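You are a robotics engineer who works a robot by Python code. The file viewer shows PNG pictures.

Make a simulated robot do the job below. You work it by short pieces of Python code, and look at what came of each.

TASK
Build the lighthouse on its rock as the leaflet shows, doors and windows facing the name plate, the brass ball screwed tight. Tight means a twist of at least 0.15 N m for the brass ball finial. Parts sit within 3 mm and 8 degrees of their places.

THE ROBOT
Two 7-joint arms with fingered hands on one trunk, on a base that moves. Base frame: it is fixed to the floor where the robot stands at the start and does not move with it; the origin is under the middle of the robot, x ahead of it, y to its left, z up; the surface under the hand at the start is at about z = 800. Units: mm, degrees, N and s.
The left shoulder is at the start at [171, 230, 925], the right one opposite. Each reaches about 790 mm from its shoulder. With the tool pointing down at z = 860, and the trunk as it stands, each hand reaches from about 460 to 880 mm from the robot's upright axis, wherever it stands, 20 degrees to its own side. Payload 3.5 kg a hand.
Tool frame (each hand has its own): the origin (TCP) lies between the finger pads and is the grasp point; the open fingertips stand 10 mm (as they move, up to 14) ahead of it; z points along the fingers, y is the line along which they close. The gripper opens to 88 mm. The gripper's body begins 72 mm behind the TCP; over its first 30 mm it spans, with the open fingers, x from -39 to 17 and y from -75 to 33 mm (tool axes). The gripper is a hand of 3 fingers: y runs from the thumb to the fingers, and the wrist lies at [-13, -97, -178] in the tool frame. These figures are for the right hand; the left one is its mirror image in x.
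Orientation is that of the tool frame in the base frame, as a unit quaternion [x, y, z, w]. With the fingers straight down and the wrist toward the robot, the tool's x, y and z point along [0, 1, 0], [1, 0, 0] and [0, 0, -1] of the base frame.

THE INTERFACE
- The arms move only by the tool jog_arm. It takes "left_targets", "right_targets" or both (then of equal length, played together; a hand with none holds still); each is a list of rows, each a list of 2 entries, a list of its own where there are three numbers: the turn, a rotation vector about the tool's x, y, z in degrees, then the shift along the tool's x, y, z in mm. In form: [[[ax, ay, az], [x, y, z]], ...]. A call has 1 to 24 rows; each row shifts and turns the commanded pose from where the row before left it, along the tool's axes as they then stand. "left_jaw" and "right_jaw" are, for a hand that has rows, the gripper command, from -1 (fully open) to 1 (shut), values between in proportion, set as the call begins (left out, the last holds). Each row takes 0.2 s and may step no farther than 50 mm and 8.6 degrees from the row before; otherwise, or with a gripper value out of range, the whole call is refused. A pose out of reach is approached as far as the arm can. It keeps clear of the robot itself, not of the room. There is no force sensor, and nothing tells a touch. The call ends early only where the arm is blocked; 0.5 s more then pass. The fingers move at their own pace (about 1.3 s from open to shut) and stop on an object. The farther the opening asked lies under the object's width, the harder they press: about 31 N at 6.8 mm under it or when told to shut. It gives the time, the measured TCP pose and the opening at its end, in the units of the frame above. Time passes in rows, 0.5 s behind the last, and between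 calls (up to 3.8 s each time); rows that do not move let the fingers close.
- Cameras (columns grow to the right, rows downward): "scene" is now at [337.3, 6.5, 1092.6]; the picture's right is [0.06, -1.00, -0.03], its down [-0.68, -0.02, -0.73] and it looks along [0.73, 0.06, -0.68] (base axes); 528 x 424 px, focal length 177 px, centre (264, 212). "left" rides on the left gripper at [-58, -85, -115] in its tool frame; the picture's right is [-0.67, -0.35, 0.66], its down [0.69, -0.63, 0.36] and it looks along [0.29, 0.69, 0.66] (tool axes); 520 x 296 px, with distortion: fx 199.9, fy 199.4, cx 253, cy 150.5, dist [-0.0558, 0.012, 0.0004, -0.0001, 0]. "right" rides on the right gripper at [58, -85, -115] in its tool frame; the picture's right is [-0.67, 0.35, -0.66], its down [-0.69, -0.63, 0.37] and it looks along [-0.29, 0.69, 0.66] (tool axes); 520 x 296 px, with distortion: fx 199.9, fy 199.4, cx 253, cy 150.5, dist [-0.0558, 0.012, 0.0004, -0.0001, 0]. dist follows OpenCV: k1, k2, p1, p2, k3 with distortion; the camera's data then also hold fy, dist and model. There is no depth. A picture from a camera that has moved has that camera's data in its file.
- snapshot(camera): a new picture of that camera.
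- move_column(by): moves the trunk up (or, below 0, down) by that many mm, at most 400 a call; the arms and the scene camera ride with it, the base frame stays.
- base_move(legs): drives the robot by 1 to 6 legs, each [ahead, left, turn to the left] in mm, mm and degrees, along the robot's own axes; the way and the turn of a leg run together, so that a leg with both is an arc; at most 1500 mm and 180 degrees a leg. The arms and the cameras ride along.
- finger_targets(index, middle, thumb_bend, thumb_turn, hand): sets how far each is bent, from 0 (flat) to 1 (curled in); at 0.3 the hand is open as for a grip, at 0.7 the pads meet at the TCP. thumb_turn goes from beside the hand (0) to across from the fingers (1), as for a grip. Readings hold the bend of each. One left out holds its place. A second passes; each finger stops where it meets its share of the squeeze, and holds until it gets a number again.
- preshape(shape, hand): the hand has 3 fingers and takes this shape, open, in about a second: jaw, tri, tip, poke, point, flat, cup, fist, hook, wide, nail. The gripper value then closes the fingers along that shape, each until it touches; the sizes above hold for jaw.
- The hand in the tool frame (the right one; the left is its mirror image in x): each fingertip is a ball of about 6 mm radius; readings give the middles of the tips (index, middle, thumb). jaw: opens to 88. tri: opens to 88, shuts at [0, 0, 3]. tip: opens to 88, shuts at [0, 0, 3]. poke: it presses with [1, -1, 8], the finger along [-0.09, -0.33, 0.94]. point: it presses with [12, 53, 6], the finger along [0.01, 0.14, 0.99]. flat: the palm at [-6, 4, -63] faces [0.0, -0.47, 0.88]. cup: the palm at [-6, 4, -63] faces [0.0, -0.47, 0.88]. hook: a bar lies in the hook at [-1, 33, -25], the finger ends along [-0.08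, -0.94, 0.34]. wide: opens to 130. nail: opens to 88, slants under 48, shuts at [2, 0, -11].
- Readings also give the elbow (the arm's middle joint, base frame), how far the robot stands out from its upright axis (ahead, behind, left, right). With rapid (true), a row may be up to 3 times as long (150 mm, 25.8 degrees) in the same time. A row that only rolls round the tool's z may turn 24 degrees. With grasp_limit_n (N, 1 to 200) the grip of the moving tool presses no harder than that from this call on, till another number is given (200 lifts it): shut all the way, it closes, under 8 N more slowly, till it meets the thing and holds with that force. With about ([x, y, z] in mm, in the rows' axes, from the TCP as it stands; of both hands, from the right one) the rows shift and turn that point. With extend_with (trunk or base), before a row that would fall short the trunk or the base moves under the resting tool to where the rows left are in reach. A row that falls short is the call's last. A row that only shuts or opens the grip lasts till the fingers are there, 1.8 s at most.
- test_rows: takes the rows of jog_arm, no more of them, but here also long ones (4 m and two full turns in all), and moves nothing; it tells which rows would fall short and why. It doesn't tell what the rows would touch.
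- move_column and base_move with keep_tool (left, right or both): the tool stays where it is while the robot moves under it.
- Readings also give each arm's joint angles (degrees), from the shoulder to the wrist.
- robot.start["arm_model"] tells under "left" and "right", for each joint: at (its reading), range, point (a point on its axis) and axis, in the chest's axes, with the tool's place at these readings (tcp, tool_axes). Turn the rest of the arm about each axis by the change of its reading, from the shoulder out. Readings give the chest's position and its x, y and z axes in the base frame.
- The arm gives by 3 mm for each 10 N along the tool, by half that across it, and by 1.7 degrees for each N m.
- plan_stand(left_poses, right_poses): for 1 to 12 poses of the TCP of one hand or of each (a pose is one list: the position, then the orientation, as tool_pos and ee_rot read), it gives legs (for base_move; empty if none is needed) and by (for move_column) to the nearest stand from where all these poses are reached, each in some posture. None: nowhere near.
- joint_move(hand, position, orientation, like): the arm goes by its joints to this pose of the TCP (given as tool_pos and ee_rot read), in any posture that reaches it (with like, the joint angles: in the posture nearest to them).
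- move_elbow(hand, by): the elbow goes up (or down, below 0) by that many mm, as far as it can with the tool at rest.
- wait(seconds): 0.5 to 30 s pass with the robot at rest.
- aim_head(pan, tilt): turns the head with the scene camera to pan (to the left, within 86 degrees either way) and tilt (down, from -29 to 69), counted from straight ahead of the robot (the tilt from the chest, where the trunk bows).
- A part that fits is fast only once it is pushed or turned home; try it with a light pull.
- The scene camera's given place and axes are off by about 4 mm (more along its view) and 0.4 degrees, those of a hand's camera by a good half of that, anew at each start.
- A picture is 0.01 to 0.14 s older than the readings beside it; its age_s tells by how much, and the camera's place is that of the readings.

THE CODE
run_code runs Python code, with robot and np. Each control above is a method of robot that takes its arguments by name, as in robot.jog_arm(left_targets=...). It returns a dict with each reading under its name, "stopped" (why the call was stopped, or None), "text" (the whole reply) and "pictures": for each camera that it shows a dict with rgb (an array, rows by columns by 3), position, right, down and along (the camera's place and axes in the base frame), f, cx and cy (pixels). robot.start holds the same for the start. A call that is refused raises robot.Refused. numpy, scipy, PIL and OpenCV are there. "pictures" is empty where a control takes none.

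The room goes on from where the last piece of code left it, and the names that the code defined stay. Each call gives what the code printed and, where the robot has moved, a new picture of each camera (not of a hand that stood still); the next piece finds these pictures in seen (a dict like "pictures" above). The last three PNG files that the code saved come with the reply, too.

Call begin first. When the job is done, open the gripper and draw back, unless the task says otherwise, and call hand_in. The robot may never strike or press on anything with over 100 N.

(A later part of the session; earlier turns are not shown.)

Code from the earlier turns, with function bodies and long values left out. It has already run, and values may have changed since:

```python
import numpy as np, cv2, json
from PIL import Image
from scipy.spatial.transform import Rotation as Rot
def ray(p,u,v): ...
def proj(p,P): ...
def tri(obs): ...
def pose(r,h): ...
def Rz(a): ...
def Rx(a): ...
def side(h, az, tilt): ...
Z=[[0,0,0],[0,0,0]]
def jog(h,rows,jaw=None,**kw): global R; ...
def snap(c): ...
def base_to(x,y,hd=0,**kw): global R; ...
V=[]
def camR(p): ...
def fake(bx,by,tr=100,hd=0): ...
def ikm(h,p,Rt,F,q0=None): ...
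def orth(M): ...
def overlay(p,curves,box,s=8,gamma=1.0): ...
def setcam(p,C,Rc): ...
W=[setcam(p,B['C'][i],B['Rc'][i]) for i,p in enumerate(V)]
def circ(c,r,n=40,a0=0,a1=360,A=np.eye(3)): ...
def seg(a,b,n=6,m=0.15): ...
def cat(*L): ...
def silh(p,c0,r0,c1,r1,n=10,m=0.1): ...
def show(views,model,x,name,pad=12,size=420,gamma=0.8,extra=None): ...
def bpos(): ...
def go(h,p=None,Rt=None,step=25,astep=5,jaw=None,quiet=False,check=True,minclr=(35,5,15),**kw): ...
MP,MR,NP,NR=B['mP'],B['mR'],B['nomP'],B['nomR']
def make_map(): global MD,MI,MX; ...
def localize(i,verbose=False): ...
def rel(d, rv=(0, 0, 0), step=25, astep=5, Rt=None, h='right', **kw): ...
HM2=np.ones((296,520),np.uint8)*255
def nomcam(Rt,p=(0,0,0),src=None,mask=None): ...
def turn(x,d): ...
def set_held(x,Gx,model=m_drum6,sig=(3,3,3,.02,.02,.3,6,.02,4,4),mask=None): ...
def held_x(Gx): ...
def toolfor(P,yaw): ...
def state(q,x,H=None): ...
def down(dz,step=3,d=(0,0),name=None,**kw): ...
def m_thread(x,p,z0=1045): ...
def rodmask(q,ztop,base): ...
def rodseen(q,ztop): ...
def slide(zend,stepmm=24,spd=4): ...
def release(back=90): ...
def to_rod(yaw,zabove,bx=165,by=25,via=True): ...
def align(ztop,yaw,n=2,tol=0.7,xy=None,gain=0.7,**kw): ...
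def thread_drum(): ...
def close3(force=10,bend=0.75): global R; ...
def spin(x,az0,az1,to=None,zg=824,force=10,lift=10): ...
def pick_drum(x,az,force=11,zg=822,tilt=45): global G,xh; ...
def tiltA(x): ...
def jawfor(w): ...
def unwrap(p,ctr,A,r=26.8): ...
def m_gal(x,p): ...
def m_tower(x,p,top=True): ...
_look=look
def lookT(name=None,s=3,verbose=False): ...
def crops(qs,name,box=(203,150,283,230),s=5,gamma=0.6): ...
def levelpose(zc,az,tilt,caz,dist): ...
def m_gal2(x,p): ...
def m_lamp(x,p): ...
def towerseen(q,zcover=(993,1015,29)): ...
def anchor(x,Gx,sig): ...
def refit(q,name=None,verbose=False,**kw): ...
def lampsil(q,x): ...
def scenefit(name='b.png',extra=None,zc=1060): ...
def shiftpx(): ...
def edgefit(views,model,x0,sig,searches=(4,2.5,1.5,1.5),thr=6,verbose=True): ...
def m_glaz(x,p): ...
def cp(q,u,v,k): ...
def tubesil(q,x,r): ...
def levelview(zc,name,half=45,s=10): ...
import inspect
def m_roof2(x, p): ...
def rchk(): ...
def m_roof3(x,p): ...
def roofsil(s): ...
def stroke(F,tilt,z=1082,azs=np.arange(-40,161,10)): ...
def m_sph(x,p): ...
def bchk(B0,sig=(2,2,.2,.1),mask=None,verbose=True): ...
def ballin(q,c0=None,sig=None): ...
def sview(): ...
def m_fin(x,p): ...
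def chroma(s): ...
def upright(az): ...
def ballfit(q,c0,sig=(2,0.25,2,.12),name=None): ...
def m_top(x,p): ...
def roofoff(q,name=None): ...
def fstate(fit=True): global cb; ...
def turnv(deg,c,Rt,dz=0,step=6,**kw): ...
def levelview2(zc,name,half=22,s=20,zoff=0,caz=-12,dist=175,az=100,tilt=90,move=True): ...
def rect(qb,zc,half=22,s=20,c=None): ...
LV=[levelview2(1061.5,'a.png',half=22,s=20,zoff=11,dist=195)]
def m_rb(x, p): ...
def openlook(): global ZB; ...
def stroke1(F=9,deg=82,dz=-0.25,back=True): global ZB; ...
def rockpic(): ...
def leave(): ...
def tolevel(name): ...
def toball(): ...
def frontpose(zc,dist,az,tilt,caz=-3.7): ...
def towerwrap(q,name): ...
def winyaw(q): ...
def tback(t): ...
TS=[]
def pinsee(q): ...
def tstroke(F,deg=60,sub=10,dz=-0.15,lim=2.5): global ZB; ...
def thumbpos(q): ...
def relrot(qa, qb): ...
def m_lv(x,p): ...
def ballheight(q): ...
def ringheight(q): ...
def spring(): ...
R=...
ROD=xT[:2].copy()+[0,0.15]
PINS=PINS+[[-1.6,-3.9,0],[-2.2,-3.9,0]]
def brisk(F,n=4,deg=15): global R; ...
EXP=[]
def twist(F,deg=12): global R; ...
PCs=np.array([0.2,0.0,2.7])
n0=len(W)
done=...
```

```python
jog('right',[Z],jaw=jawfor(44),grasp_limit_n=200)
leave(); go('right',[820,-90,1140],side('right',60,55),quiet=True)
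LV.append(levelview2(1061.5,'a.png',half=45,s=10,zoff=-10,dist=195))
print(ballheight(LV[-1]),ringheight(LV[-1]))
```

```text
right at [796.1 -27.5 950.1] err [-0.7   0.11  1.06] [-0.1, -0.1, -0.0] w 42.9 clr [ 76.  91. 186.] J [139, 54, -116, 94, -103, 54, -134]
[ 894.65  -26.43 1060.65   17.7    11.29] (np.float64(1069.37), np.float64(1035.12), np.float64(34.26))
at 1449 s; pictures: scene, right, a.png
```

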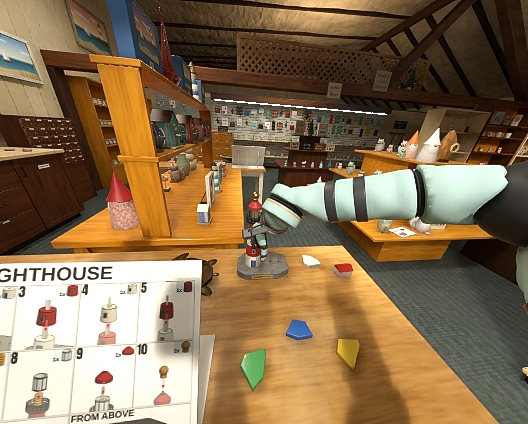

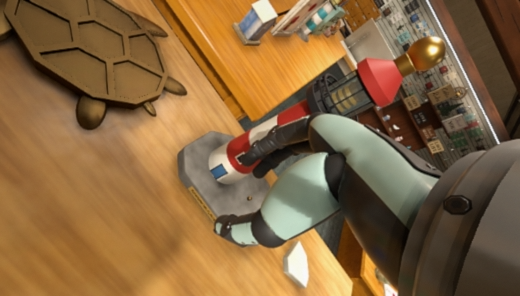

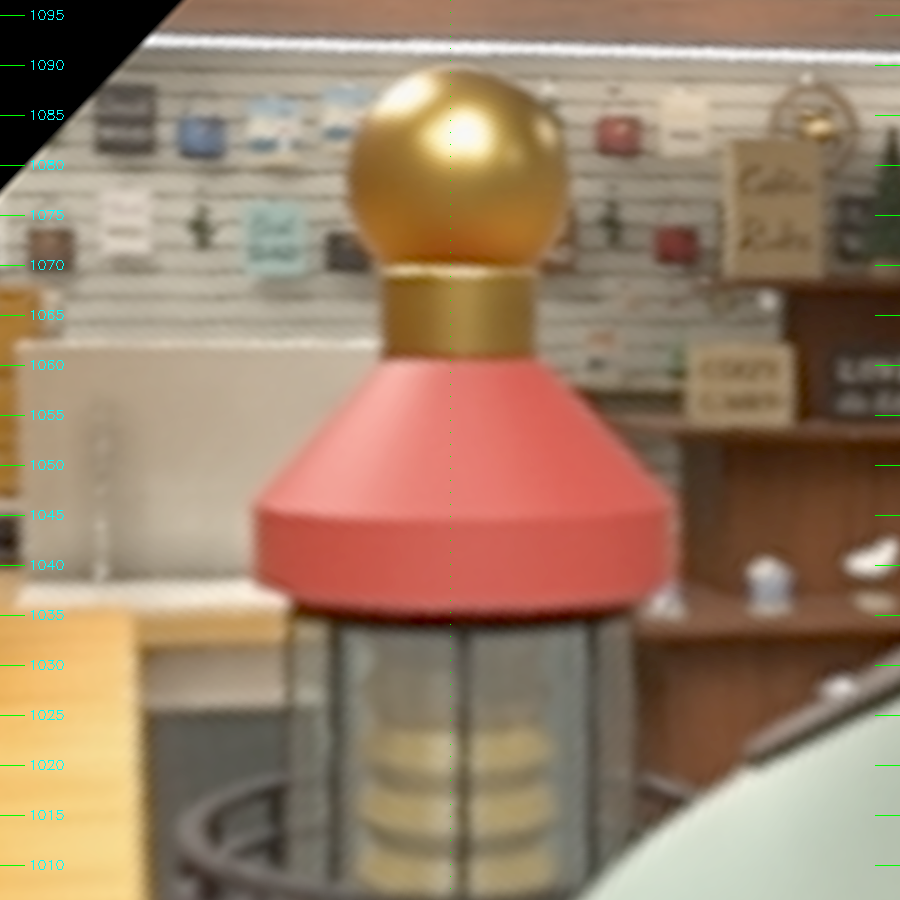

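```python
go('right',[760,-80,1000],side('right',60,75),quiet=True)
p,Rt,uv=frontpose(1070,235,35,48); go('right',p,Rt)
def avglook(n=3):
    q=_look(); q['rgb']=np.mean([snap('right')['rgb'] for _ in range(n)],0).astype(np.uint8); return q
qf3=avglook(); o=towerwrap(qf3,'a.png')
PV=[qf3]
for p,az,tl in(([800,-130,900],40,45),([850,-150,880],60,50),([830,-190,880],20,45),([860,-140,870],75,65)):
    go('right',p,side('right',az,tl)); PV.append(avglook(2))
ims=[]
for q in PV[1:]:
    uv=proj(q,PINS.mean(0))[0].round(); ims.append(overlay(q,[(proj(q,PINS),(0,255,0))],(uv[0]-35,uv[1]-35,uv[0]+35,uv[1]+35),6,0.8))
Image.fromarray(np.hstack(ims)).save('b.png')
```

```text
right at [735.5 -59.6 948.2] err [-0.96 -1.11  0.09] [-0.1, -0.1, 0.2] w 42.9 clr [ 80. 206. 176.] J [143, 60, -120, 126, -149, 84, -30]
fit [897.9  -25.87 825.19  42.11  28.2   17.78] n [102] medabs [0.23]
right at [ 800.9 -130.6  898.8] err [ 0.9 -0.6 -1.2] [-0.0, -0.1, -0.1] w 42.9 clr [172. 171. 125.] J [130, 70, -122, 116, -161, 64, -30]
right at [ 851.3 -148.7  882.5] err [1.3 1.3 2.5] [-0.1, 0.2, 0.2] w 42.9 clr [234. 150. 113.] J [126, 70, -124, 98, -140, 28, -51]
right at [ 828.7 -190.2  878.1] err [-1.3 -0.2 -1.9] [0.1, -0.3, -0.2] w 42.9 clr [200. 146. 104.] J [124, 64, -122, 107, -160, 77, -26]
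right at [ 858.6 -140.8  870. ] err [-1.4 -0.8  0. ] [0.2, 0.3, 0.2] w 42.9 clr [231. 126. 115.] J [124, 62, -124, 86, -101, 26, -103]
at 1462 s; pictures: scene, right, a.png, b.png
```

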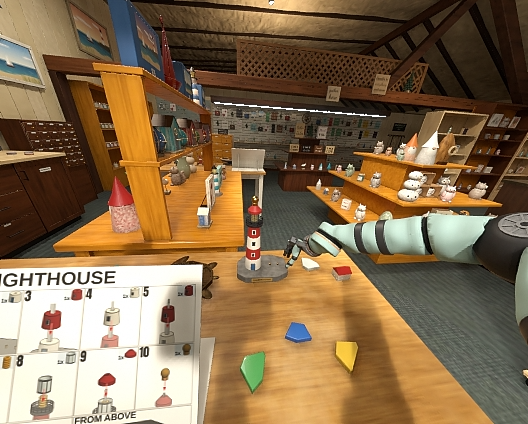

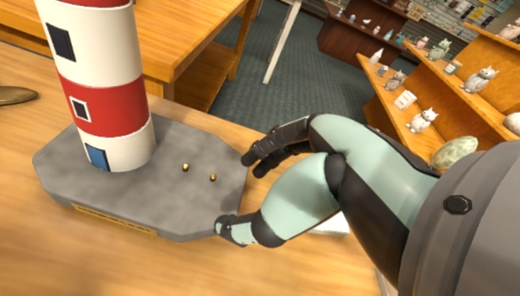

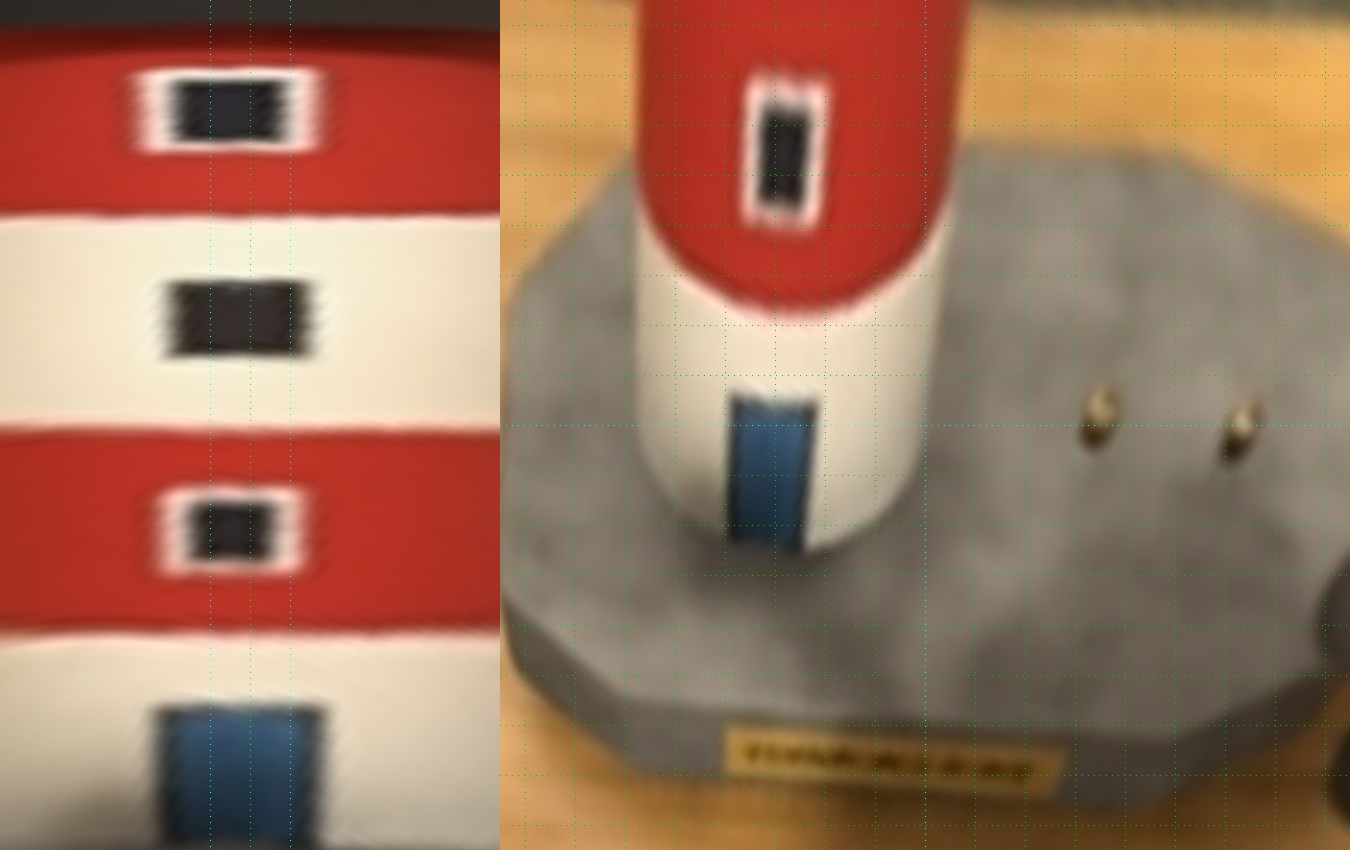

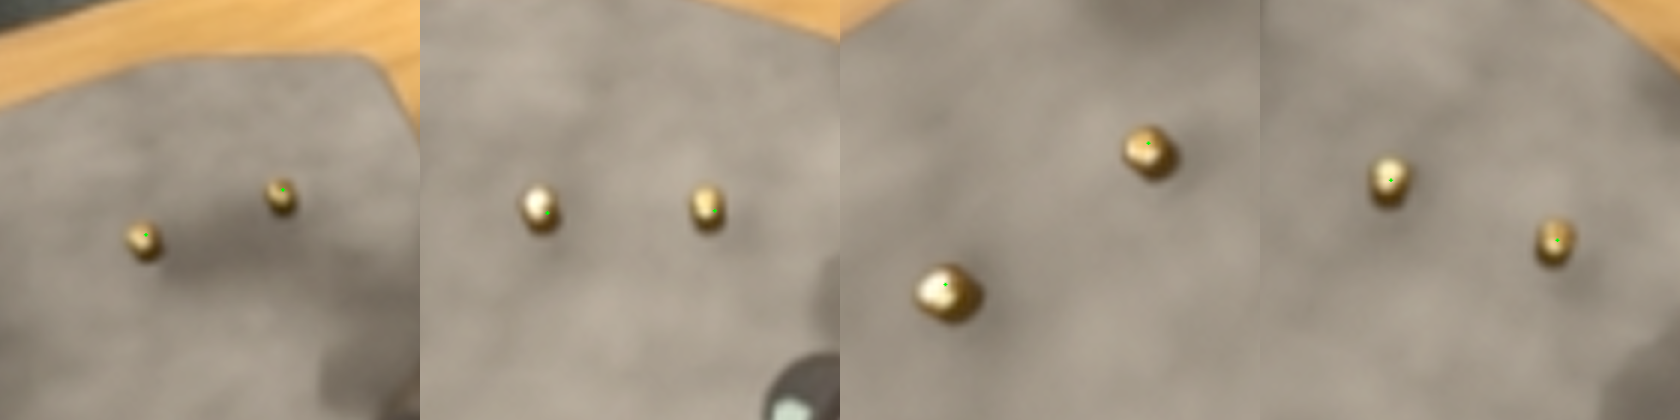

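```python
def m_pins(x,p):
    L=[]
    for c in(x[0:2],x[2:4]):
        v=p['position']-np.r_[c,0]; a=np.degrees(np.arctan2(v[1],v[0]))
        L+=[circ(np.r_[c,x[4]],x[6],9,a-70,a+70),silh(p,np.r_[c,x[4]],x[6],np.r_[c,x[5]-1],x[6],3,0.15),circ(np.r_[c,x[5]],x[7],7,a+130,a+230)]
    return cat(*L)
for q in PV: q['mask']=HM2
xp2=edgefit(PV,m_pins,np.r_[PINS[0,:2]+[.3,.7],PINS[1,:2]+[.3,.7],825,832,2.9,2.3],[2,2,2,2,1,2,.5,.5],searches=(2,1.5,1,0.8))
show(PV[1:],m_pins,xp2,'a.png',size=420,pad=6)
d=xp2[2:4]-xp2[0:2]; print('spacing',np.linalg.norm(d),'yaw',np.degrees(np.arctan2(d[1],d[0]))+90,'mid',0.5*(xp2[:2]+xp2[2:4]),'yaw from rod',np.degrees(np.arctan2(*(xp2[2:4]-ROD)[::-1]))+90)
go('right',[820,-200,930],side('right',40,55),quiet=True)
HV=[]
for p,az,tl in(([770,-340,890],20,45),([820,-290,880],-10,45),([810,-400,880],70,55)):
    try: go('right',p,side('right',az,tl)); HV.append(avglook(2))
    except Exception as e: print(p,str(e)[:300])
ims=[]
for q in HV:
    uv=proj(q,[835,-345,815])[0].round(); ims.append(overlay(q,[],(uv[0]-45,uv[1]-45,uv[0]+45,uv[1]+45),6,0.8))
Image.fromarray(np.hstack(ims)).save('b.png')
```

```text
fit [ 891.97  -88.91  889.68 -116.93  824.92  829.82    2.96    2.44] n [42, 43, 20, 44, 42] medabs [0.27, 0.09, 0.56, 0.2, 0.33]
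spacing 28.110890590205916 yaw -4.658469910042555 mid [ 890.82 -102.92] yaw from rod -4.967169955626957
right at [ 770.9 -342.8  888.6] err [ 0.9 -2.8 -1.4] [0.1, 0.1, 0.1] w 42.9 clr [335. 295. 113.] J [123, 95, -124, 116, -164, 63, -36]
right at [ 817.2 -286.5  880. ] err [-2.8  3.5  0. ] [0.1, -0.1, -0.1] w 42.9 clr [229. 172. 106.] J [124, 64, -124, 99, -152, 96, -25]
right at [ 810.6 -400.6  881.2] err [ 0.6 -0.6  1.2] [-0.1, 0.2, 0.2] w 42.9 clr [334. 379. 119.] J [73, 90, -64, 72, -68, 42, -173]
at 1472 s; pictures: scene, right, a.png, b.png
```

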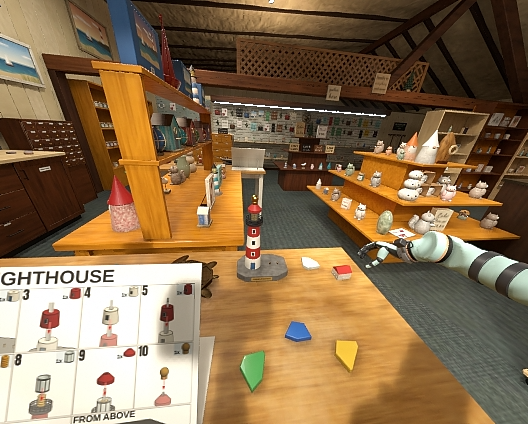

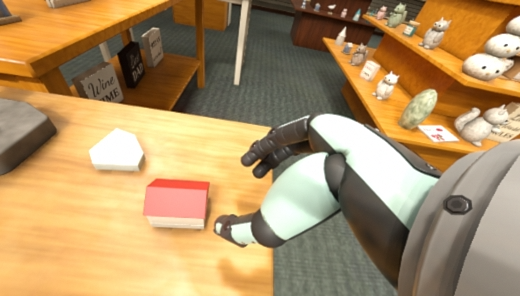

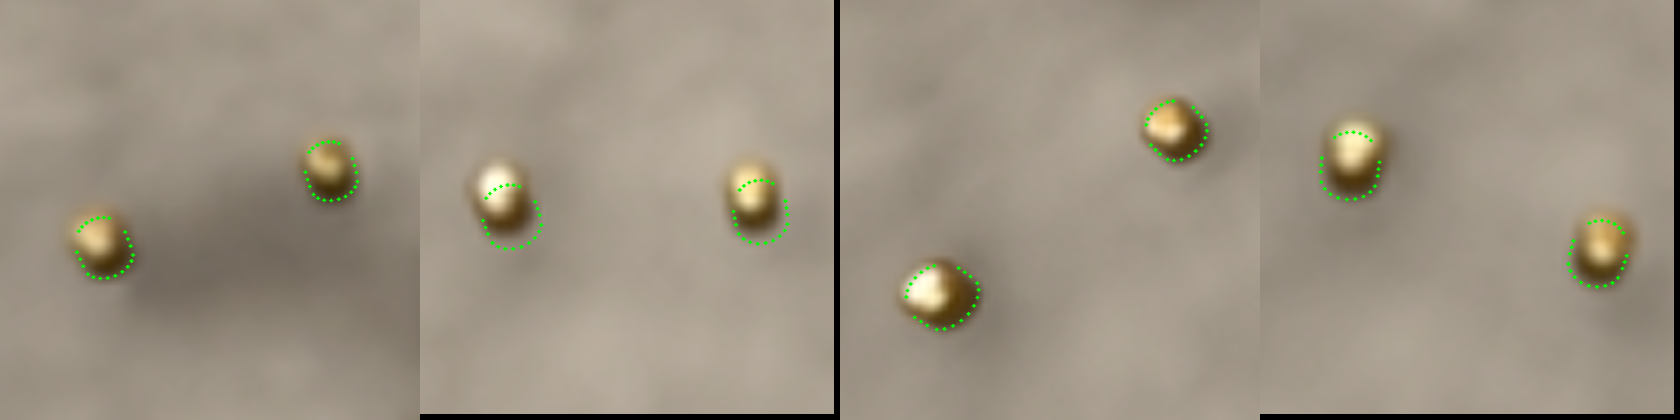

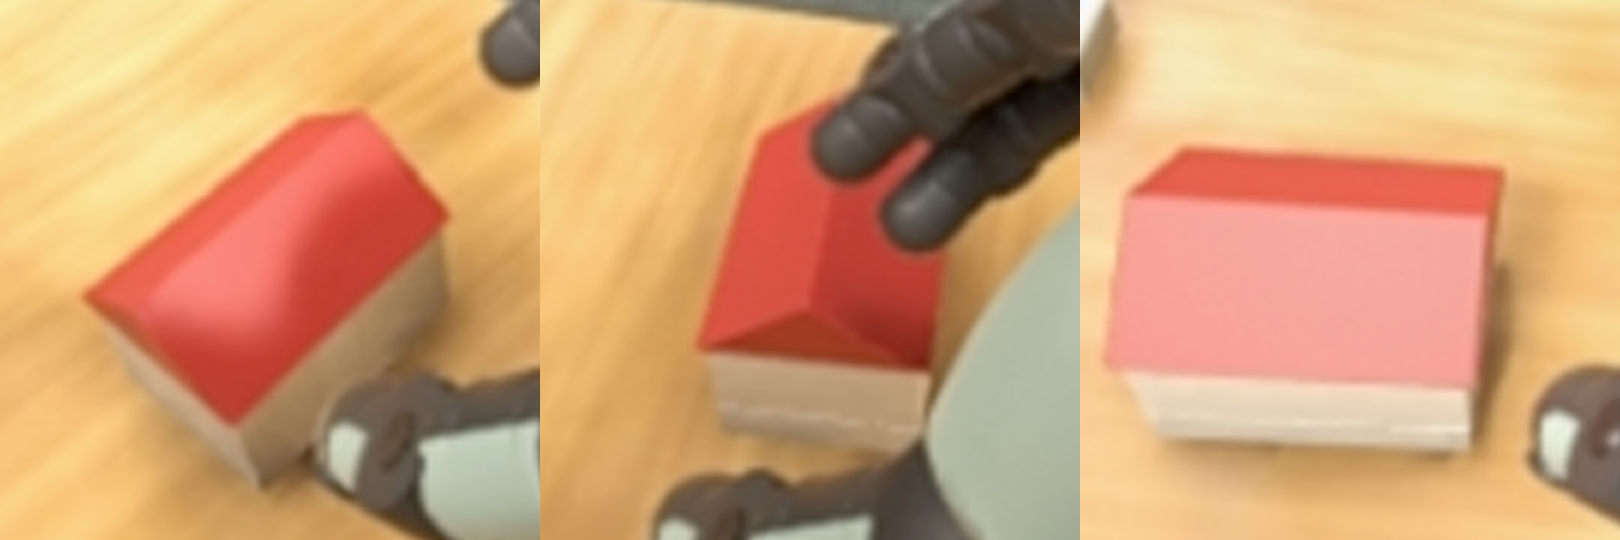

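```python
onrock=(np.abs(MX[:,0]-895)<68)&(MX[:,1]>-165)&(MX[:,1]<45)&(MX[:,2]>801.5)&(MX[:,2]<1100)
print('map points on the rock',onrock.sum()); MX[onrock]=[0,0,-5000.]
def reloc(q):
    i=q['i']; p=V[i]; Rt=Rot.from_matrix([p['tool'][1],orth(camR(p))@NR.T]).mean().as_matrix(); t=(p['tool'][0]+p['position']-Rt@NP)/2
    q0=setcam(p,t+Rt@MP,Rt@MR); q0['mask']=HM2; q0['tp'],q0['tR']=t,Rt; q0['tips']=q['tips']; W[i]=q0
    q2=localize(i,True); q2['i']=i; q2['rgb']=q['rgb']; return q2
PV=[reloc(q) for q in PV]
def m_pinsO(x,p):
    k=p['k']; y=np.array(x[:8]); o=np.array(x[8+2*k:10+2*k]); y[0:2]+=o; y[2:4]+=o; return m_pins(y,p)
for k,q in enumerate(PV): q['k']=k
xp3=edgefit(PV,m_pinsO,np.r_[xp2[:5],831,2.96,2.3,np.zeros(10)],[2,2,2,2,.3,2,.5,.5]+[.6]*10,searches=(2.5,2,1.5,1,0.8))
show(PV[1:],m_pinsO,xp3,'a.png',size=420,pad=6)
org=[proj(q,[835,-345,815])[0].round()-45 for q in HV]
def px(k,x,y): return org[k]+np.array([(x-540*k+0.5)/6-0.5,(y+0.5)/6-0.5])
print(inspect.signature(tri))
def tri2(obs):
    A=np.zeros((3,3)); b=np.zeros(3)
    for k,x,y in obs:
        o,d=ray(HV[k],*px(k,x,y)); d=d/np.linalg.norm(d); M=np.eye(3)-np.outer(d,d); A+=M; b+=M@o
    return np.linalg.solve(A,b)
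for n,obs in dict(pp=[(0,84,296),(1,698,348),(2,1186,148)],mp=[(0,237,424),(1,932,370),(2,1107,367)],mm=[(0,450,215),(2,1475,386)],pm=[(0,305,117),(1,762,135),(2,1505,171)],rp=[(0,148,298),(1,810,306),(2,1130,193)],rm=[(0,360,111),(2,1485,214)],bmp=[(0,260,488),(2,1160,437)],bmm=[(0,447,300),(2,1468,450)]).items(): print(n,tri2(obs).round(1))
```

```text
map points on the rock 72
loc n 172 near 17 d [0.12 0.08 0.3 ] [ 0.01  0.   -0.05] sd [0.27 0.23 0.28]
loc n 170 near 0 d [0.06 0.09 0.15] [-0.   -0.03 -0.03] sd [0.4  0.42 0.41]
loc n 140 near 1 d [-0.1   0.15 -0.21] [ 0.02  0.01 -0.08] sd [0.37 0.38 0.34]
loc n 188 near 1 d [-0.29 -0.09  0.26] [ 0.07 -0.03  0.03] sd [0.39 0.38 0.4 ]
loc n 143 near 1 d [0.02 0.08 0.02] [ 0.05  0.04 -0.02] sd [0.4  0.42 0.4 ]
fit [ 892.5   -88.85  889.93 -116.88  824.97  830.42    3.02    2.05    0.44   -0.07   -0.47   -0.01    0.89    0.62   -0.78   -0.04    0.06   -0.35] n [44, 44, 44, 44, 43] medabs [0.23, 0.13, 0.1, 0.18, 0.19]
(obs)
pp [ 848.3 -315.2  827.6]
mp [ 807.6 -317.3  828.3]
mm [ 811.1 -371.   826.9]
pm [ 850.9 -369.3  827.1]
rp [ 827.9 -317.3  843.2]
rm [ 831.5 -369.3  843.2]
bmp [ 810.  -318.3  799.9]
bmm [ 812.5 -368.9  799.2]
at 1472 s; pictures: a.png
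```

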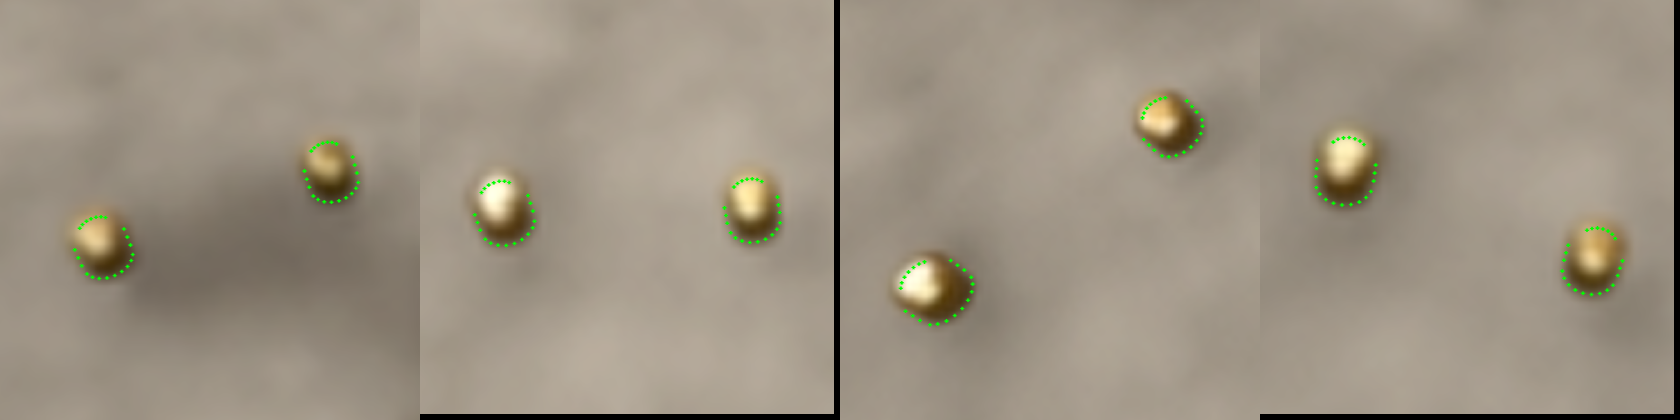

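```python
PMID=0.5*(xp3[:2]+xp3[2:4]); PYAW=-5.0
def m_house(x,p):
    # x: centre of the eave plane xyz, half eave length, half eave width, ridge height, yaw of the door side, wall height, tiltx, tilty, overhang
    A=tiltA(x)@Rz(x[6]); c=np.array(x[:3]); a,b,h,H,o=x[4],x[3],x[5],x[7],x[10]; v=p['hv']
    f=lambda u,w,z:c+A@[u,w,z]
    sx,sy=np.sign(v[0]),np.sign(v[1]); L=[seg(f(0,-b,h),f(0,b,h),12,0.08),seg(f(sx*a,-b,0),f(sx*a,b,0),12,0.08)]
    far=(v[2]-h)>abs(v[0])*h/a*1.1
    if far: L.append(seg(f(-sx*a,-b,0),f(-sx*a,b,0),12,0.08))
    for s in(1,-1):
        L.append(seg(f(sx*a,s*b,0),f(0,s*b,h),6,0.12))
        if far or (s==sy and abs(v[1])>b+10): L.append(seg(f(-sx*a,s*b,0),f(0,s*b,h),6,0.12))
    if abs(v[1])>b+20: L+=[seg(f(-a,sy*b,0),f(a,sy*b,0),8,0.1),seg(f(-a+o,sy*(b-o),-H),f(a-o,sy*(b-o),-H),8,0.1),seg(f(-sx*(a-o),sy*(b-o),-H),f(-sx*(a-o),sy*(b-o),-8),4,0.1)]
    if abs(v[0])>a+20: L+=[seg(f(sx*(a-o),-b+o,-H),f(sx*(a-o),b-o,-H),12,0.08)]+[seg(f(sx*(a-o),s*(b-o),-H),f(sx*(a-o),s*(b-o),-8),4,0.1) for s in(1,-1)]
    return cat(*L)
def sethv(q,x): q['hv']=(tiltA(x)@Rz(x[6])).T@(q['position']-x[:3]); return q
xh0=np.r_[829.5,-343.2,827.6,27,20.2,15.6,3.5,27.8,0,0,2]
for q in HV: q['mask']=HM2; sethv(q,xh0)
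xh1=edgefit(HV,m_house,xh0,[2,2,1,1,1,1,3,1,.1,.1,1],searches=(2.5,1.5,1))
show(HV,m_house,xh1,'a.png',size=560,pad=8)
for by in(-40,-100,-160):
    F=fake(160,by)
    for tl in(55,65,75):
        out=[]
        for p,az in(([829.5,-343,817],3.5),([770,-290,817],93.5),([770,-290,817],3.5),([891,-103,842],85)):
            q_,e,m=ikm('right',np.array(p,float),side('right',az,tl),F); out.append('e%.1f m%d J6 %d'%(e,m,q_[5]))
        print(by,tl,' | '.join(out))
```

```text
fit [ 829.54 -342.73  827.65   27.29   20.54   15.7     2.78   27.48   -0.02   -0.02    1.66] n [86, 61, 80] medabs [0.14, 0.23, 0.15]
-40 55 e0.0 m17 J6 83 | e0.0 m17 J6 36 | e0.0 m15 J6 93 | e0.0 m43 J6 44
-40 65 e0.0 m21 J6 91 | e0.0 m28 J6 38 | e0.0 m21 J6 98 | e0.0 m38 J6 52
-40 75 e0.0 m23 J6 100 | e0.0 m35 J6 46 | e0.0 m23 J6 106 | e0.0 m34 J6 60
-100 55 e0.0 m20 J6 88 | e0.0 m37 J6 33 | e0.0 m18 J6 99 | e0.0 m39 J6 43
-100 65 e0.0 m22 J6 96 | e0.0 m40 J6 41 | e0.0 m22 J6 103 | e0.0 m35 J6 54
-100 75 e0.0 m23 J6 104 | e0.0 m33 J6 51 | e0.0 m23 J6 111 | e0.0 m34 J6 61
-160 55 e0.0 m21 J6 94 | e0.0 m41 J6 36 | e0.0 m21 J6 102 | e0.0 m35 J6 46
-160 65 e0.0 m23 J6 101 | e0.0 m33 J6 47 | e0.0 m23 J6 109 | e0.0 m34 J6 54
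-160 75 e0.0 m24 J6 108 | e0.0 m26 J6 57 | e0.0 m24 J6 115 | e0.0 m34 J6 62
at 1472 s; pictures: a.png
```

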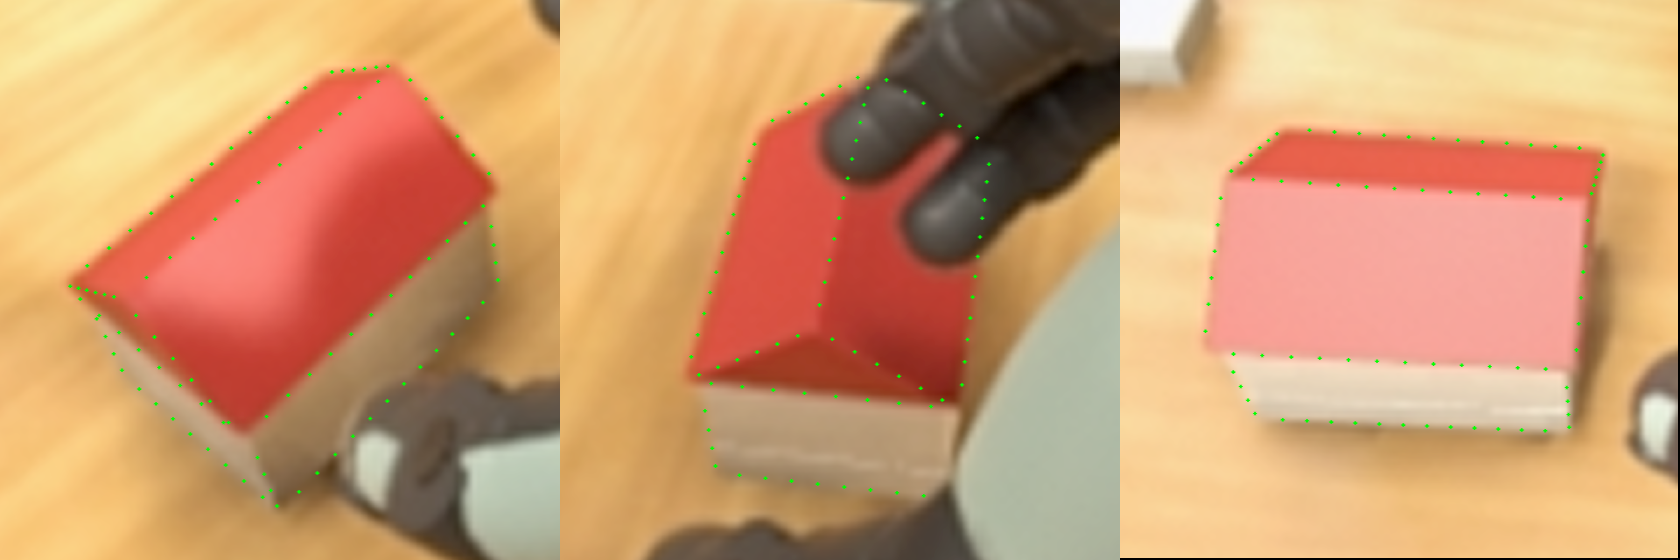

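```python
go('right',[780,-330,960],side('right',30,60))
go('right',bpos()+[540,-230,1120],side('right',15,55))
base_to(120,-10); base_to(156,-100)
R=robot.aim_head(pan=-5,tilt=15)
jog('right',[Z],jaw=jawfor(70)); print(R['right_gripper_width'],R['right_fingertips'])
G=side('right',xh1[6],75); PC=np.array([0,0,3.2]); HC=np.r_[xh1[:2],815.5]
go('right',HC-G@PC+[-30,0,130],G,quiet=True); go('right',HC-G@PC+[0,0,50],G,step=12)
def hlook(x0,name=None,sig=(2,2,.3,.02,.02,.02,3,.02,.05,.05,.02),mask=None,**kw):
    q=_look(); q['mask']=HMH if mask is None else mask; sethv(q,x0)
    x=edgefit([q],m_house,x0,sig,**dict(dict(searches=(3,2,1.5,1),verbose=False),**kw))
    if name: show([q],m_house,x,name,size=700,pad=20)
    return q,x
HMH=HM2
q,x=hlook(xh1,'a.png'); print(x[:3],x[6],q['tp']+q['tR']@PC)
```

```text
right at [ 780.2 -328.9  958.6] err [ 0.2  1.1 -1.4] [-0.0, -0.4, -0.4] w 42.9 clr [333. 265. 178.] J [95, 95, -72, 108, -143, 81, -88]
right at [ 691.6 -160.5 1119.5] err [-1.4 -1.8 -0.5] [0.1, 0.0, 0.1] w 42.9 clr [220. 287. 195.] J [139, 77, -85, 117, -152, 136, -84]
base [122.5, -11.1, 0.1] stopped None dt 1.6
base [156.9, -102.5, 0.1] stopped None dt 1.8
69.4 [[8.1, 39.9, 3.7], [-7.1, 41.4, 3.3], [0.0, -41.5, 2.2]]
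right at [ 830.8 -345.5  867.3] err [ 2.08 -2.73 -1.29] [-0.3, -0.1, -0.3] w 69.5 clr [321. 201. 121.] J [112, 50, -99, 77, -144, 113, -74]
[ 830.26 -342.8   827.28] 2.932962311931801 [ 831.   -345.13  864.11]
at 1488 s; pictures: scene, right, left, a.png
```

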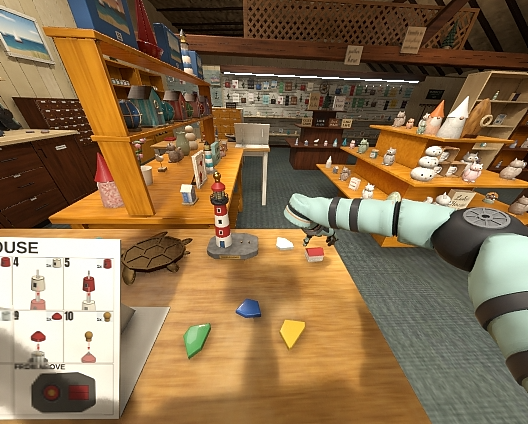

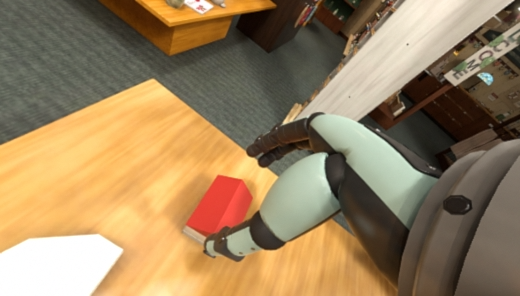

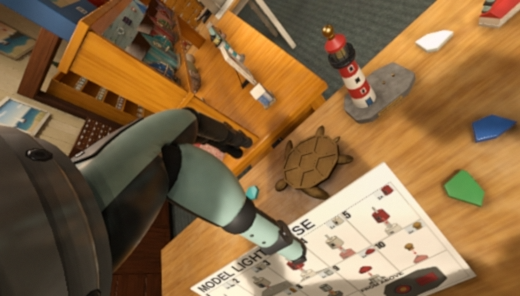

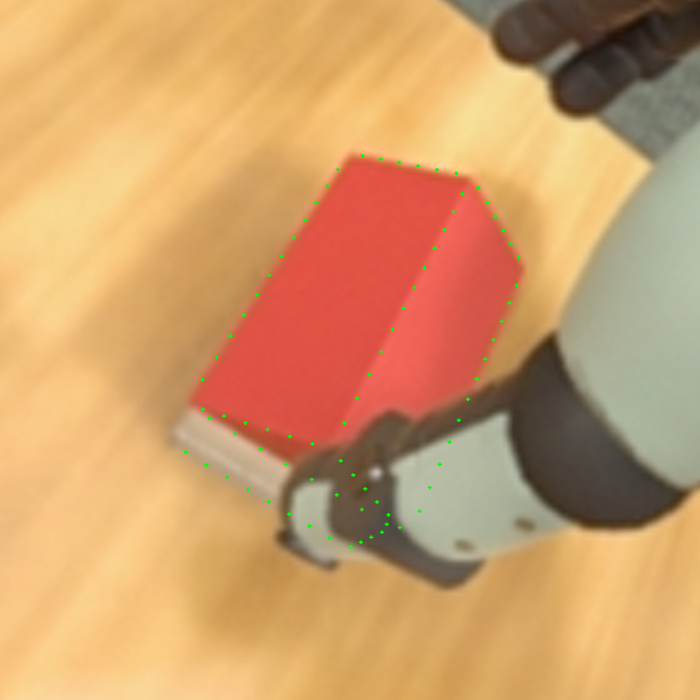

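```python
def hcentre(q,x,z,tol=0.9,n=3):
    for k in range(n):
        d=np.r_[x[:2],z]-(q['tp']+q['tR']@PC)
        if np.linalg.norm(d)<tol: break
        rel(d*(1 if np.linalg.norm(d)>4 else 0.7),step=6,Rt=q['tR']); q,x=hlook(x0h)
        print('pinch',q['tp']+q['tR']@PC,'house',x[:3],round(x[6],1))
    return q,x
x0h=xh1
q,x=hcentre(q,x,848,n=1)
q,x=hcentre(q,x,815.5)
jog('right',[Z],jaw=jawfor(58)); q1=_look()
close3(9); q2,x=hlook(x0h,'a.png'); print(x[:3],x[6])
crops([q,q1,q2],'b.png',(180,130,300,270),4)
```

```text
pinch [ 830.77 -343.97  847.4 ] house [ 829.67 -342.64  827.25] 2.8
pinch [ 829.23 -342.39  816.38] house [ 829.37 -342.32  828.51] 2.6
w 47.5 [[7.2, 28.0, 3.7], [-7.4, 27.7, 4.1], [-0.6, -32.0, 2.9]]
[ 829.45 -340.18  827.92] 1.056315969627628
at 1493 s; pictures: scene, right, a.png, b.png
```

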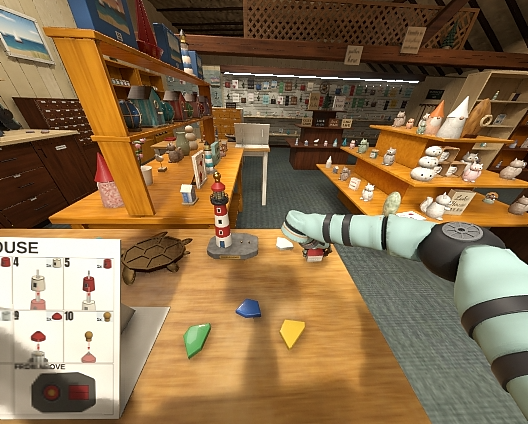

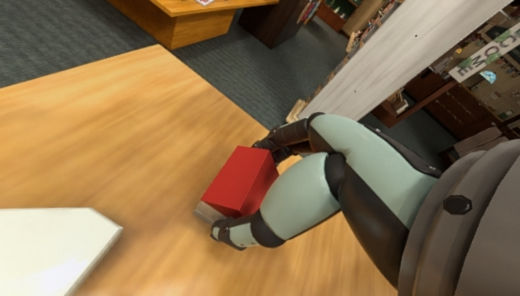

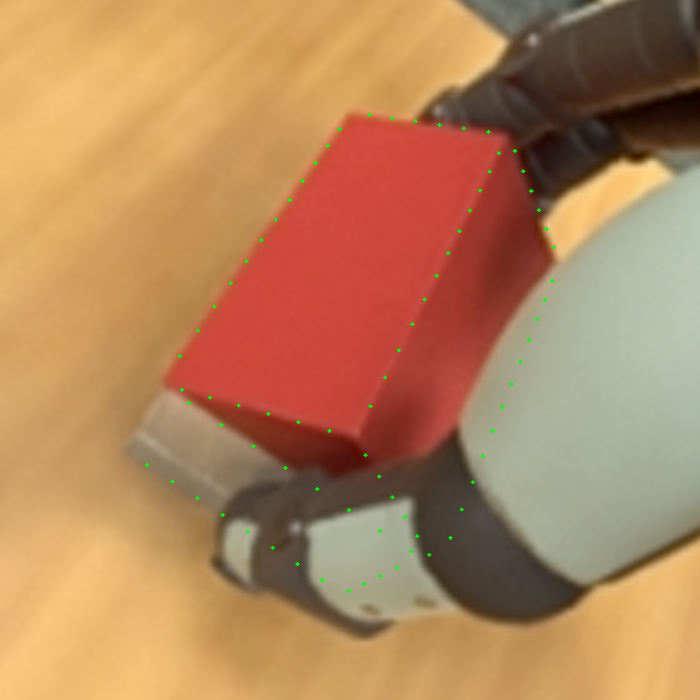

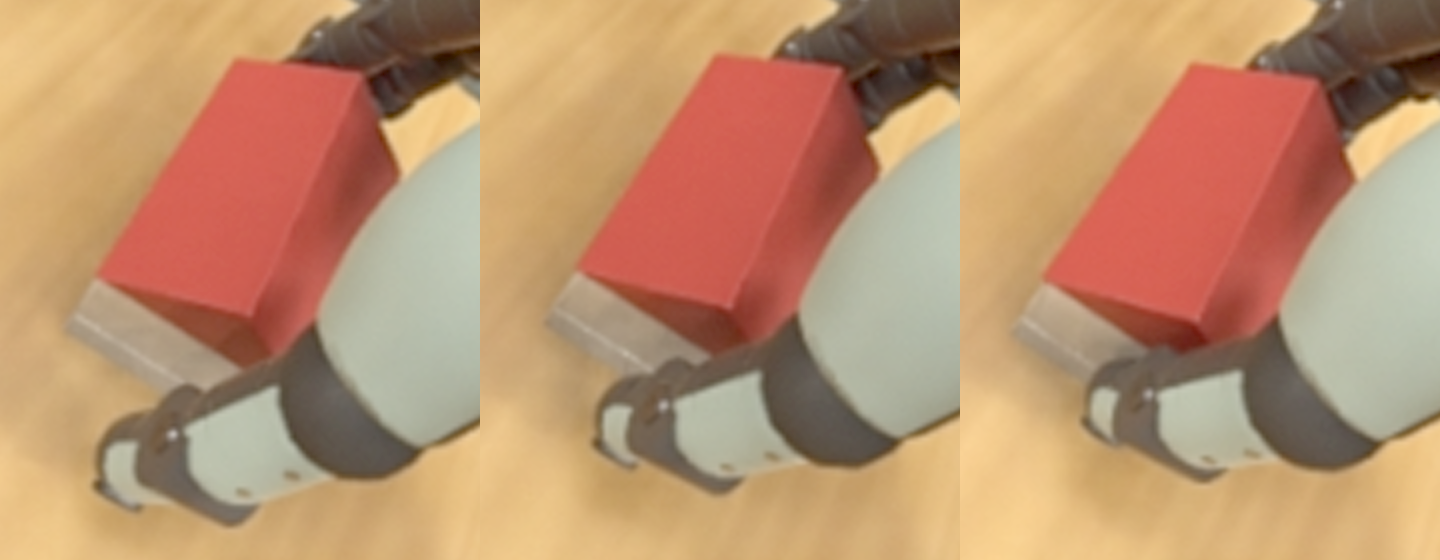

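```python
Gh=q2['tR']; xin=x.copy(); xin[:3]-=q2['tp']
sigH=[2,2,1,.02,.02,.02,3,.02,4,4,.02]
def hin(q,x0,Gx,name=None,sig=sigH,mask=None):
    c=nomcam(Gx,src=q,mask=HMH if mask is None else mask); sethv(c,x0)
    x=edgefit([c],m_house,x0,sig,searches=(3,2,1.5,1),verbose=False)
    if name: show([c],m_house,x,name,size=600,pad=15)
    return x
rel([0,0,12],step=3,Rt=Gh); q=_look(); x=hin(q,xin,Gh); print(xin[[0,1,2,6,8,9]],x[[0,1,2,6,8,9]],R['right_gripper_width'])
assert np.hypot(x[8],x[9])<6
rel([0,0,15],step=5,Rt=Gh)
SPOT=np.array([775,-290.])
G2=Rz(90)@Gh
go('right',np.r_[SPOT,pose(R,'right')[0][2]],G2,step=10,astep=4)
q=_look(); x2=hin(q,xin,Gh,'a.png'); print(x2[[0,1,2,6,8,9]],R['right_gripper_width'])
```

```text
[ 1.68  1.96  8.69  1.06  0.   -0.04] [ 1.86  2.85  9.32  1.32  1.1  -0.11] 47.2
right at [ 774.5 -290.2  847.1] err [-0.5 -0.2  1. ] [0.2, -0.5, 0.1] w 46.9 clr [352. 300. 100.] J [100, 75, -90, 106, -126, 48, -122]
[1.68 3.43 9.66 1.45 0.52 0.05] 46.9
at 1500 s; pictures: scene, right, a.png
```

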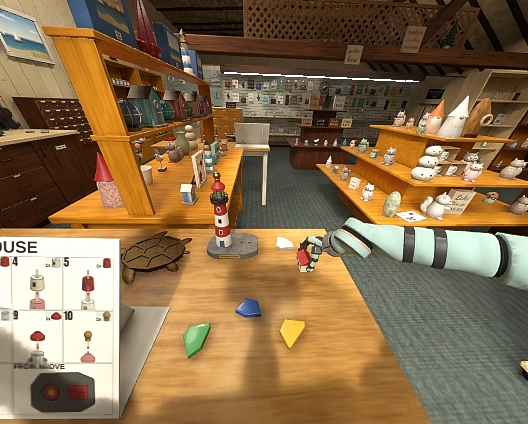

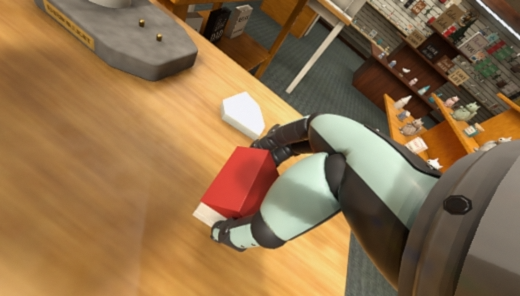

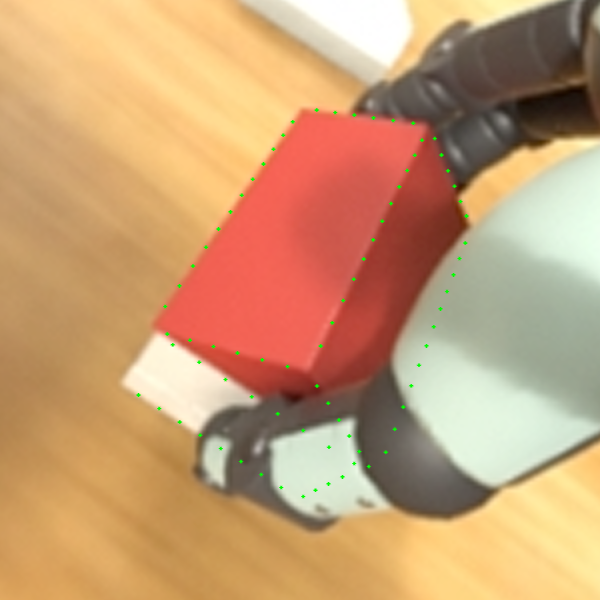

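```python
ztcp=827.65-xin[2]-0.3
rel([0,0,ztcp+5-q['tp'][2]],step=5,Rt=q['tR']); q=_look()
rel([0,0,ztcp-q['tp'][2]],step=1.5,Rt=q['tR']); q=_look(); print(q['tp'],ztcp,hin(q,xin,Gh)[[0,1,2,6,8,9]])
xw0=xh1.copy(); xw0[:3]=q['tp']+q['tR']@Gh.T@x2[:3]; xw0[2]=827.65; xw0[6]=x2[6]+90
jog('right',[Z,Z],jaw=jawfor(70)); qa,xa=hlook(xw0); print(xa[:3],xa[6])
rel([0,0,55],step=8,Rt=qa['tR'])
HV2=[]
for p,az,tl in(([745,-290,880],45,60),([760,-255,860],5,50)):
    go('right',p,side('right',az,tl),step=12); q=avglook(2); q['mask']=HM2; sethv(q,xa); HV2.append(q)
xh2=edgefit(HV2,m_house,xa,[2,2,.3,.02,.02,.02,3,.02,.05,.05,.02],searches=(3,2,1.5,1))
show(HV2,m_house,xh2,'a.png',size=750,pad=10)
```

```text
[ 775.26 -290.2   818.84] 818.6552132373508 [ 1.95  3.02  9.45  1.83  0.68 -0.4 ]
[ 771.9  -288.21  828.34] 91.64419312389178
right at [ 746.  -290.6  878.6] err [ 1.  -0.6 -1.4] [-0.0, -0.0, 0.1] w 71.9 clr [308. 280. 120.] J [104, 74, -88, 124, -159, 88, -66]
right at [ 759.8 -254.2  859.6] err [-0.2  0.8 -0.4] [-0.3, 0.1, 0.1] w 71.9 clr [219. 206.  91.] J [123, 45, -113, 109, -153, 110, -24]
fit [ 772.81 -288.73  826.37   27.29   20.57   15.71   91.66   27.48    0.02    0.      1.65] n [61, 54] medabs [0.21, 0.12]
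at 1510 s; pictures: scene, right, a.png
```

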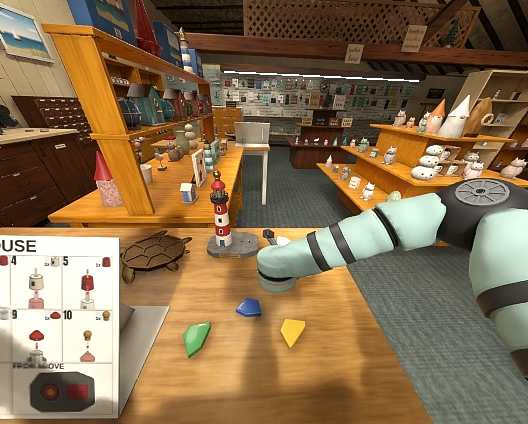

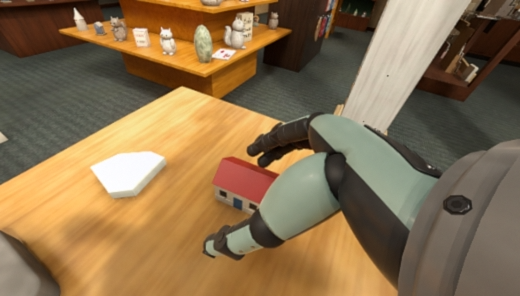

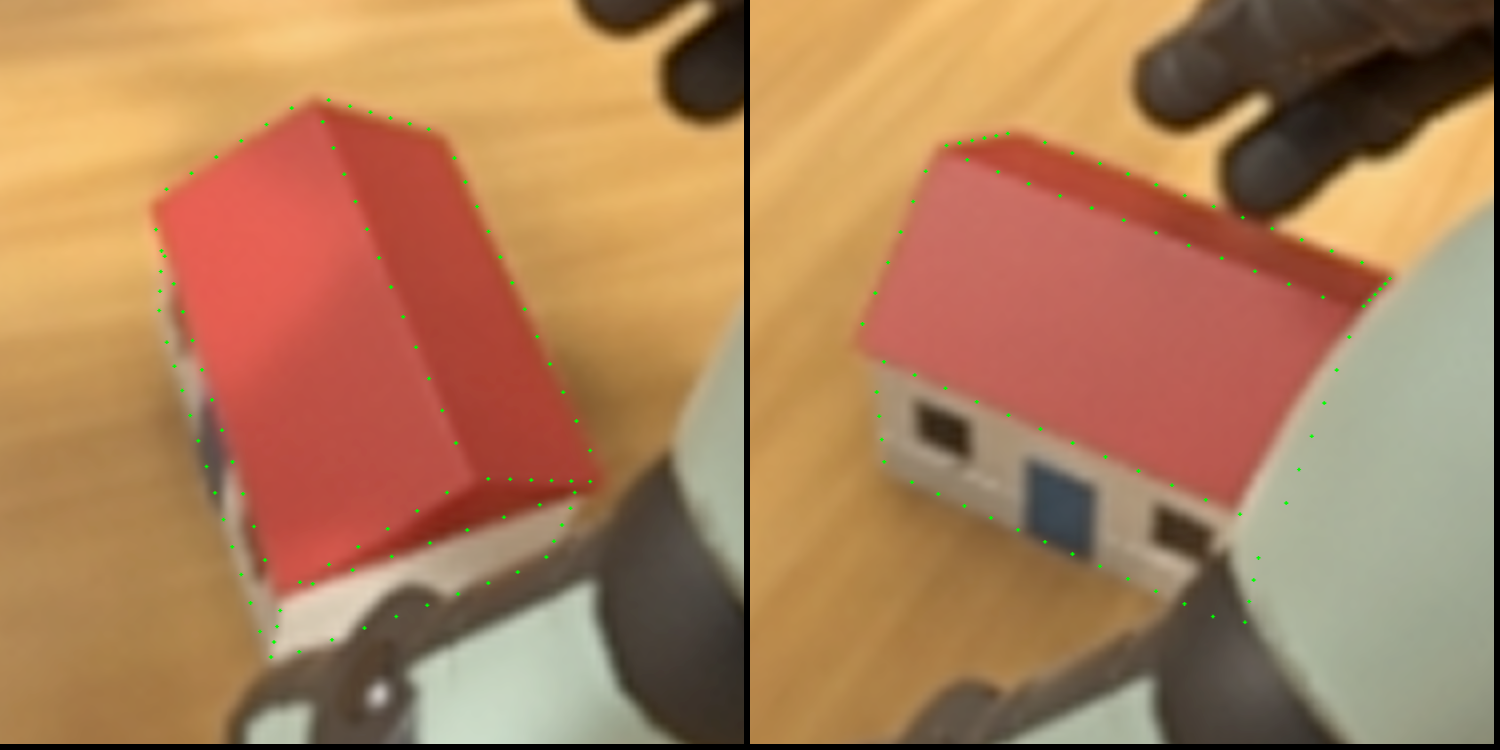

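```python
xh2[2]=827.4; x0h=xh2
jog('right',[Z],jaw=jawfor(58))
G=side('right',xh2[6]-90,72); HC=np.r_[xh2[:2],813.5]+Rz(xh2[6])@[-1.5,0,0]
go('right',HC-G@PC+[0,0,48],G,step=10)
q,x=hlook(x0h)
def hcentre(q,x,z,tol=0.8,n=3,off=0):
    for k in range(n):
        d=np.r_[x[:2],z]+Rz(x[6])@[off,0,0]-(q['tp']+q['tR']@PC)
        if np.linalg.norm(d)<tol: break
        rel(d*(1 if np.linalg.norm(d)>4 else 0.7),step=6,Rt=q['tR']); q,x=hlook(x0h,sig=(2,2,.15,.02,.02,.02,3,.02,.05,.05,.02))
        print('pinch',q['tp']+q['tR']@PC,'house',x[:3],round(x[6],1),'az',np.degrees(np.arctan2(q['tR'][1,2],q['tR'][0,2])).round(1))
    return q,x
q,x=hcentre(q,x,835,n=1,off=-1)
q,x=hcentre(q,x,813.5,off=-1)
jog('right',[Z],jaw=jawfor(45)); q1=_look()
close3(10); q2,x=hlook(x0h,'a.png',sig=(2,2,.15,.02,.02,.02,3,.02,1,1,.02)); print(x[:3],x[[6,8,9]],q2['tp'])
crops([q,q1,q2],'b.png',(180,130,300,270),4)
```

```text
right at [ 771.9 -289.6  865. ] err [0.03 0.66 0.46] [0.4, 0.2, -0.1] w 59.2 clr [250. 180. 116.] J [126, 47, -114, 93, -130, 107, -51]
pinch [ 771.89 -290.24  835.24] house [ 772.19 -288.8   827.57] 91.4 az 2.6
pinch [ 773.22 -288.53  812.63] house [ 772.62 -287.91  827.52] 91.2 az 2.4
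pinch [ 773.1  -288.89  813.12] house [ 772.57 -288.02  827.48] 91.5 az 2.4
w 33.4 [[6.5, 22.8, 3.0], [-7.1, 23.0, 3.9], [-0.2, -23.4, 1.6]]
[ 771.9  -289.56  827.86] [91.9   0.85  0.09] [ 771.44 -289.7   816.86]
at 1519 s; pictures: scene, right, a.png, b.png
```

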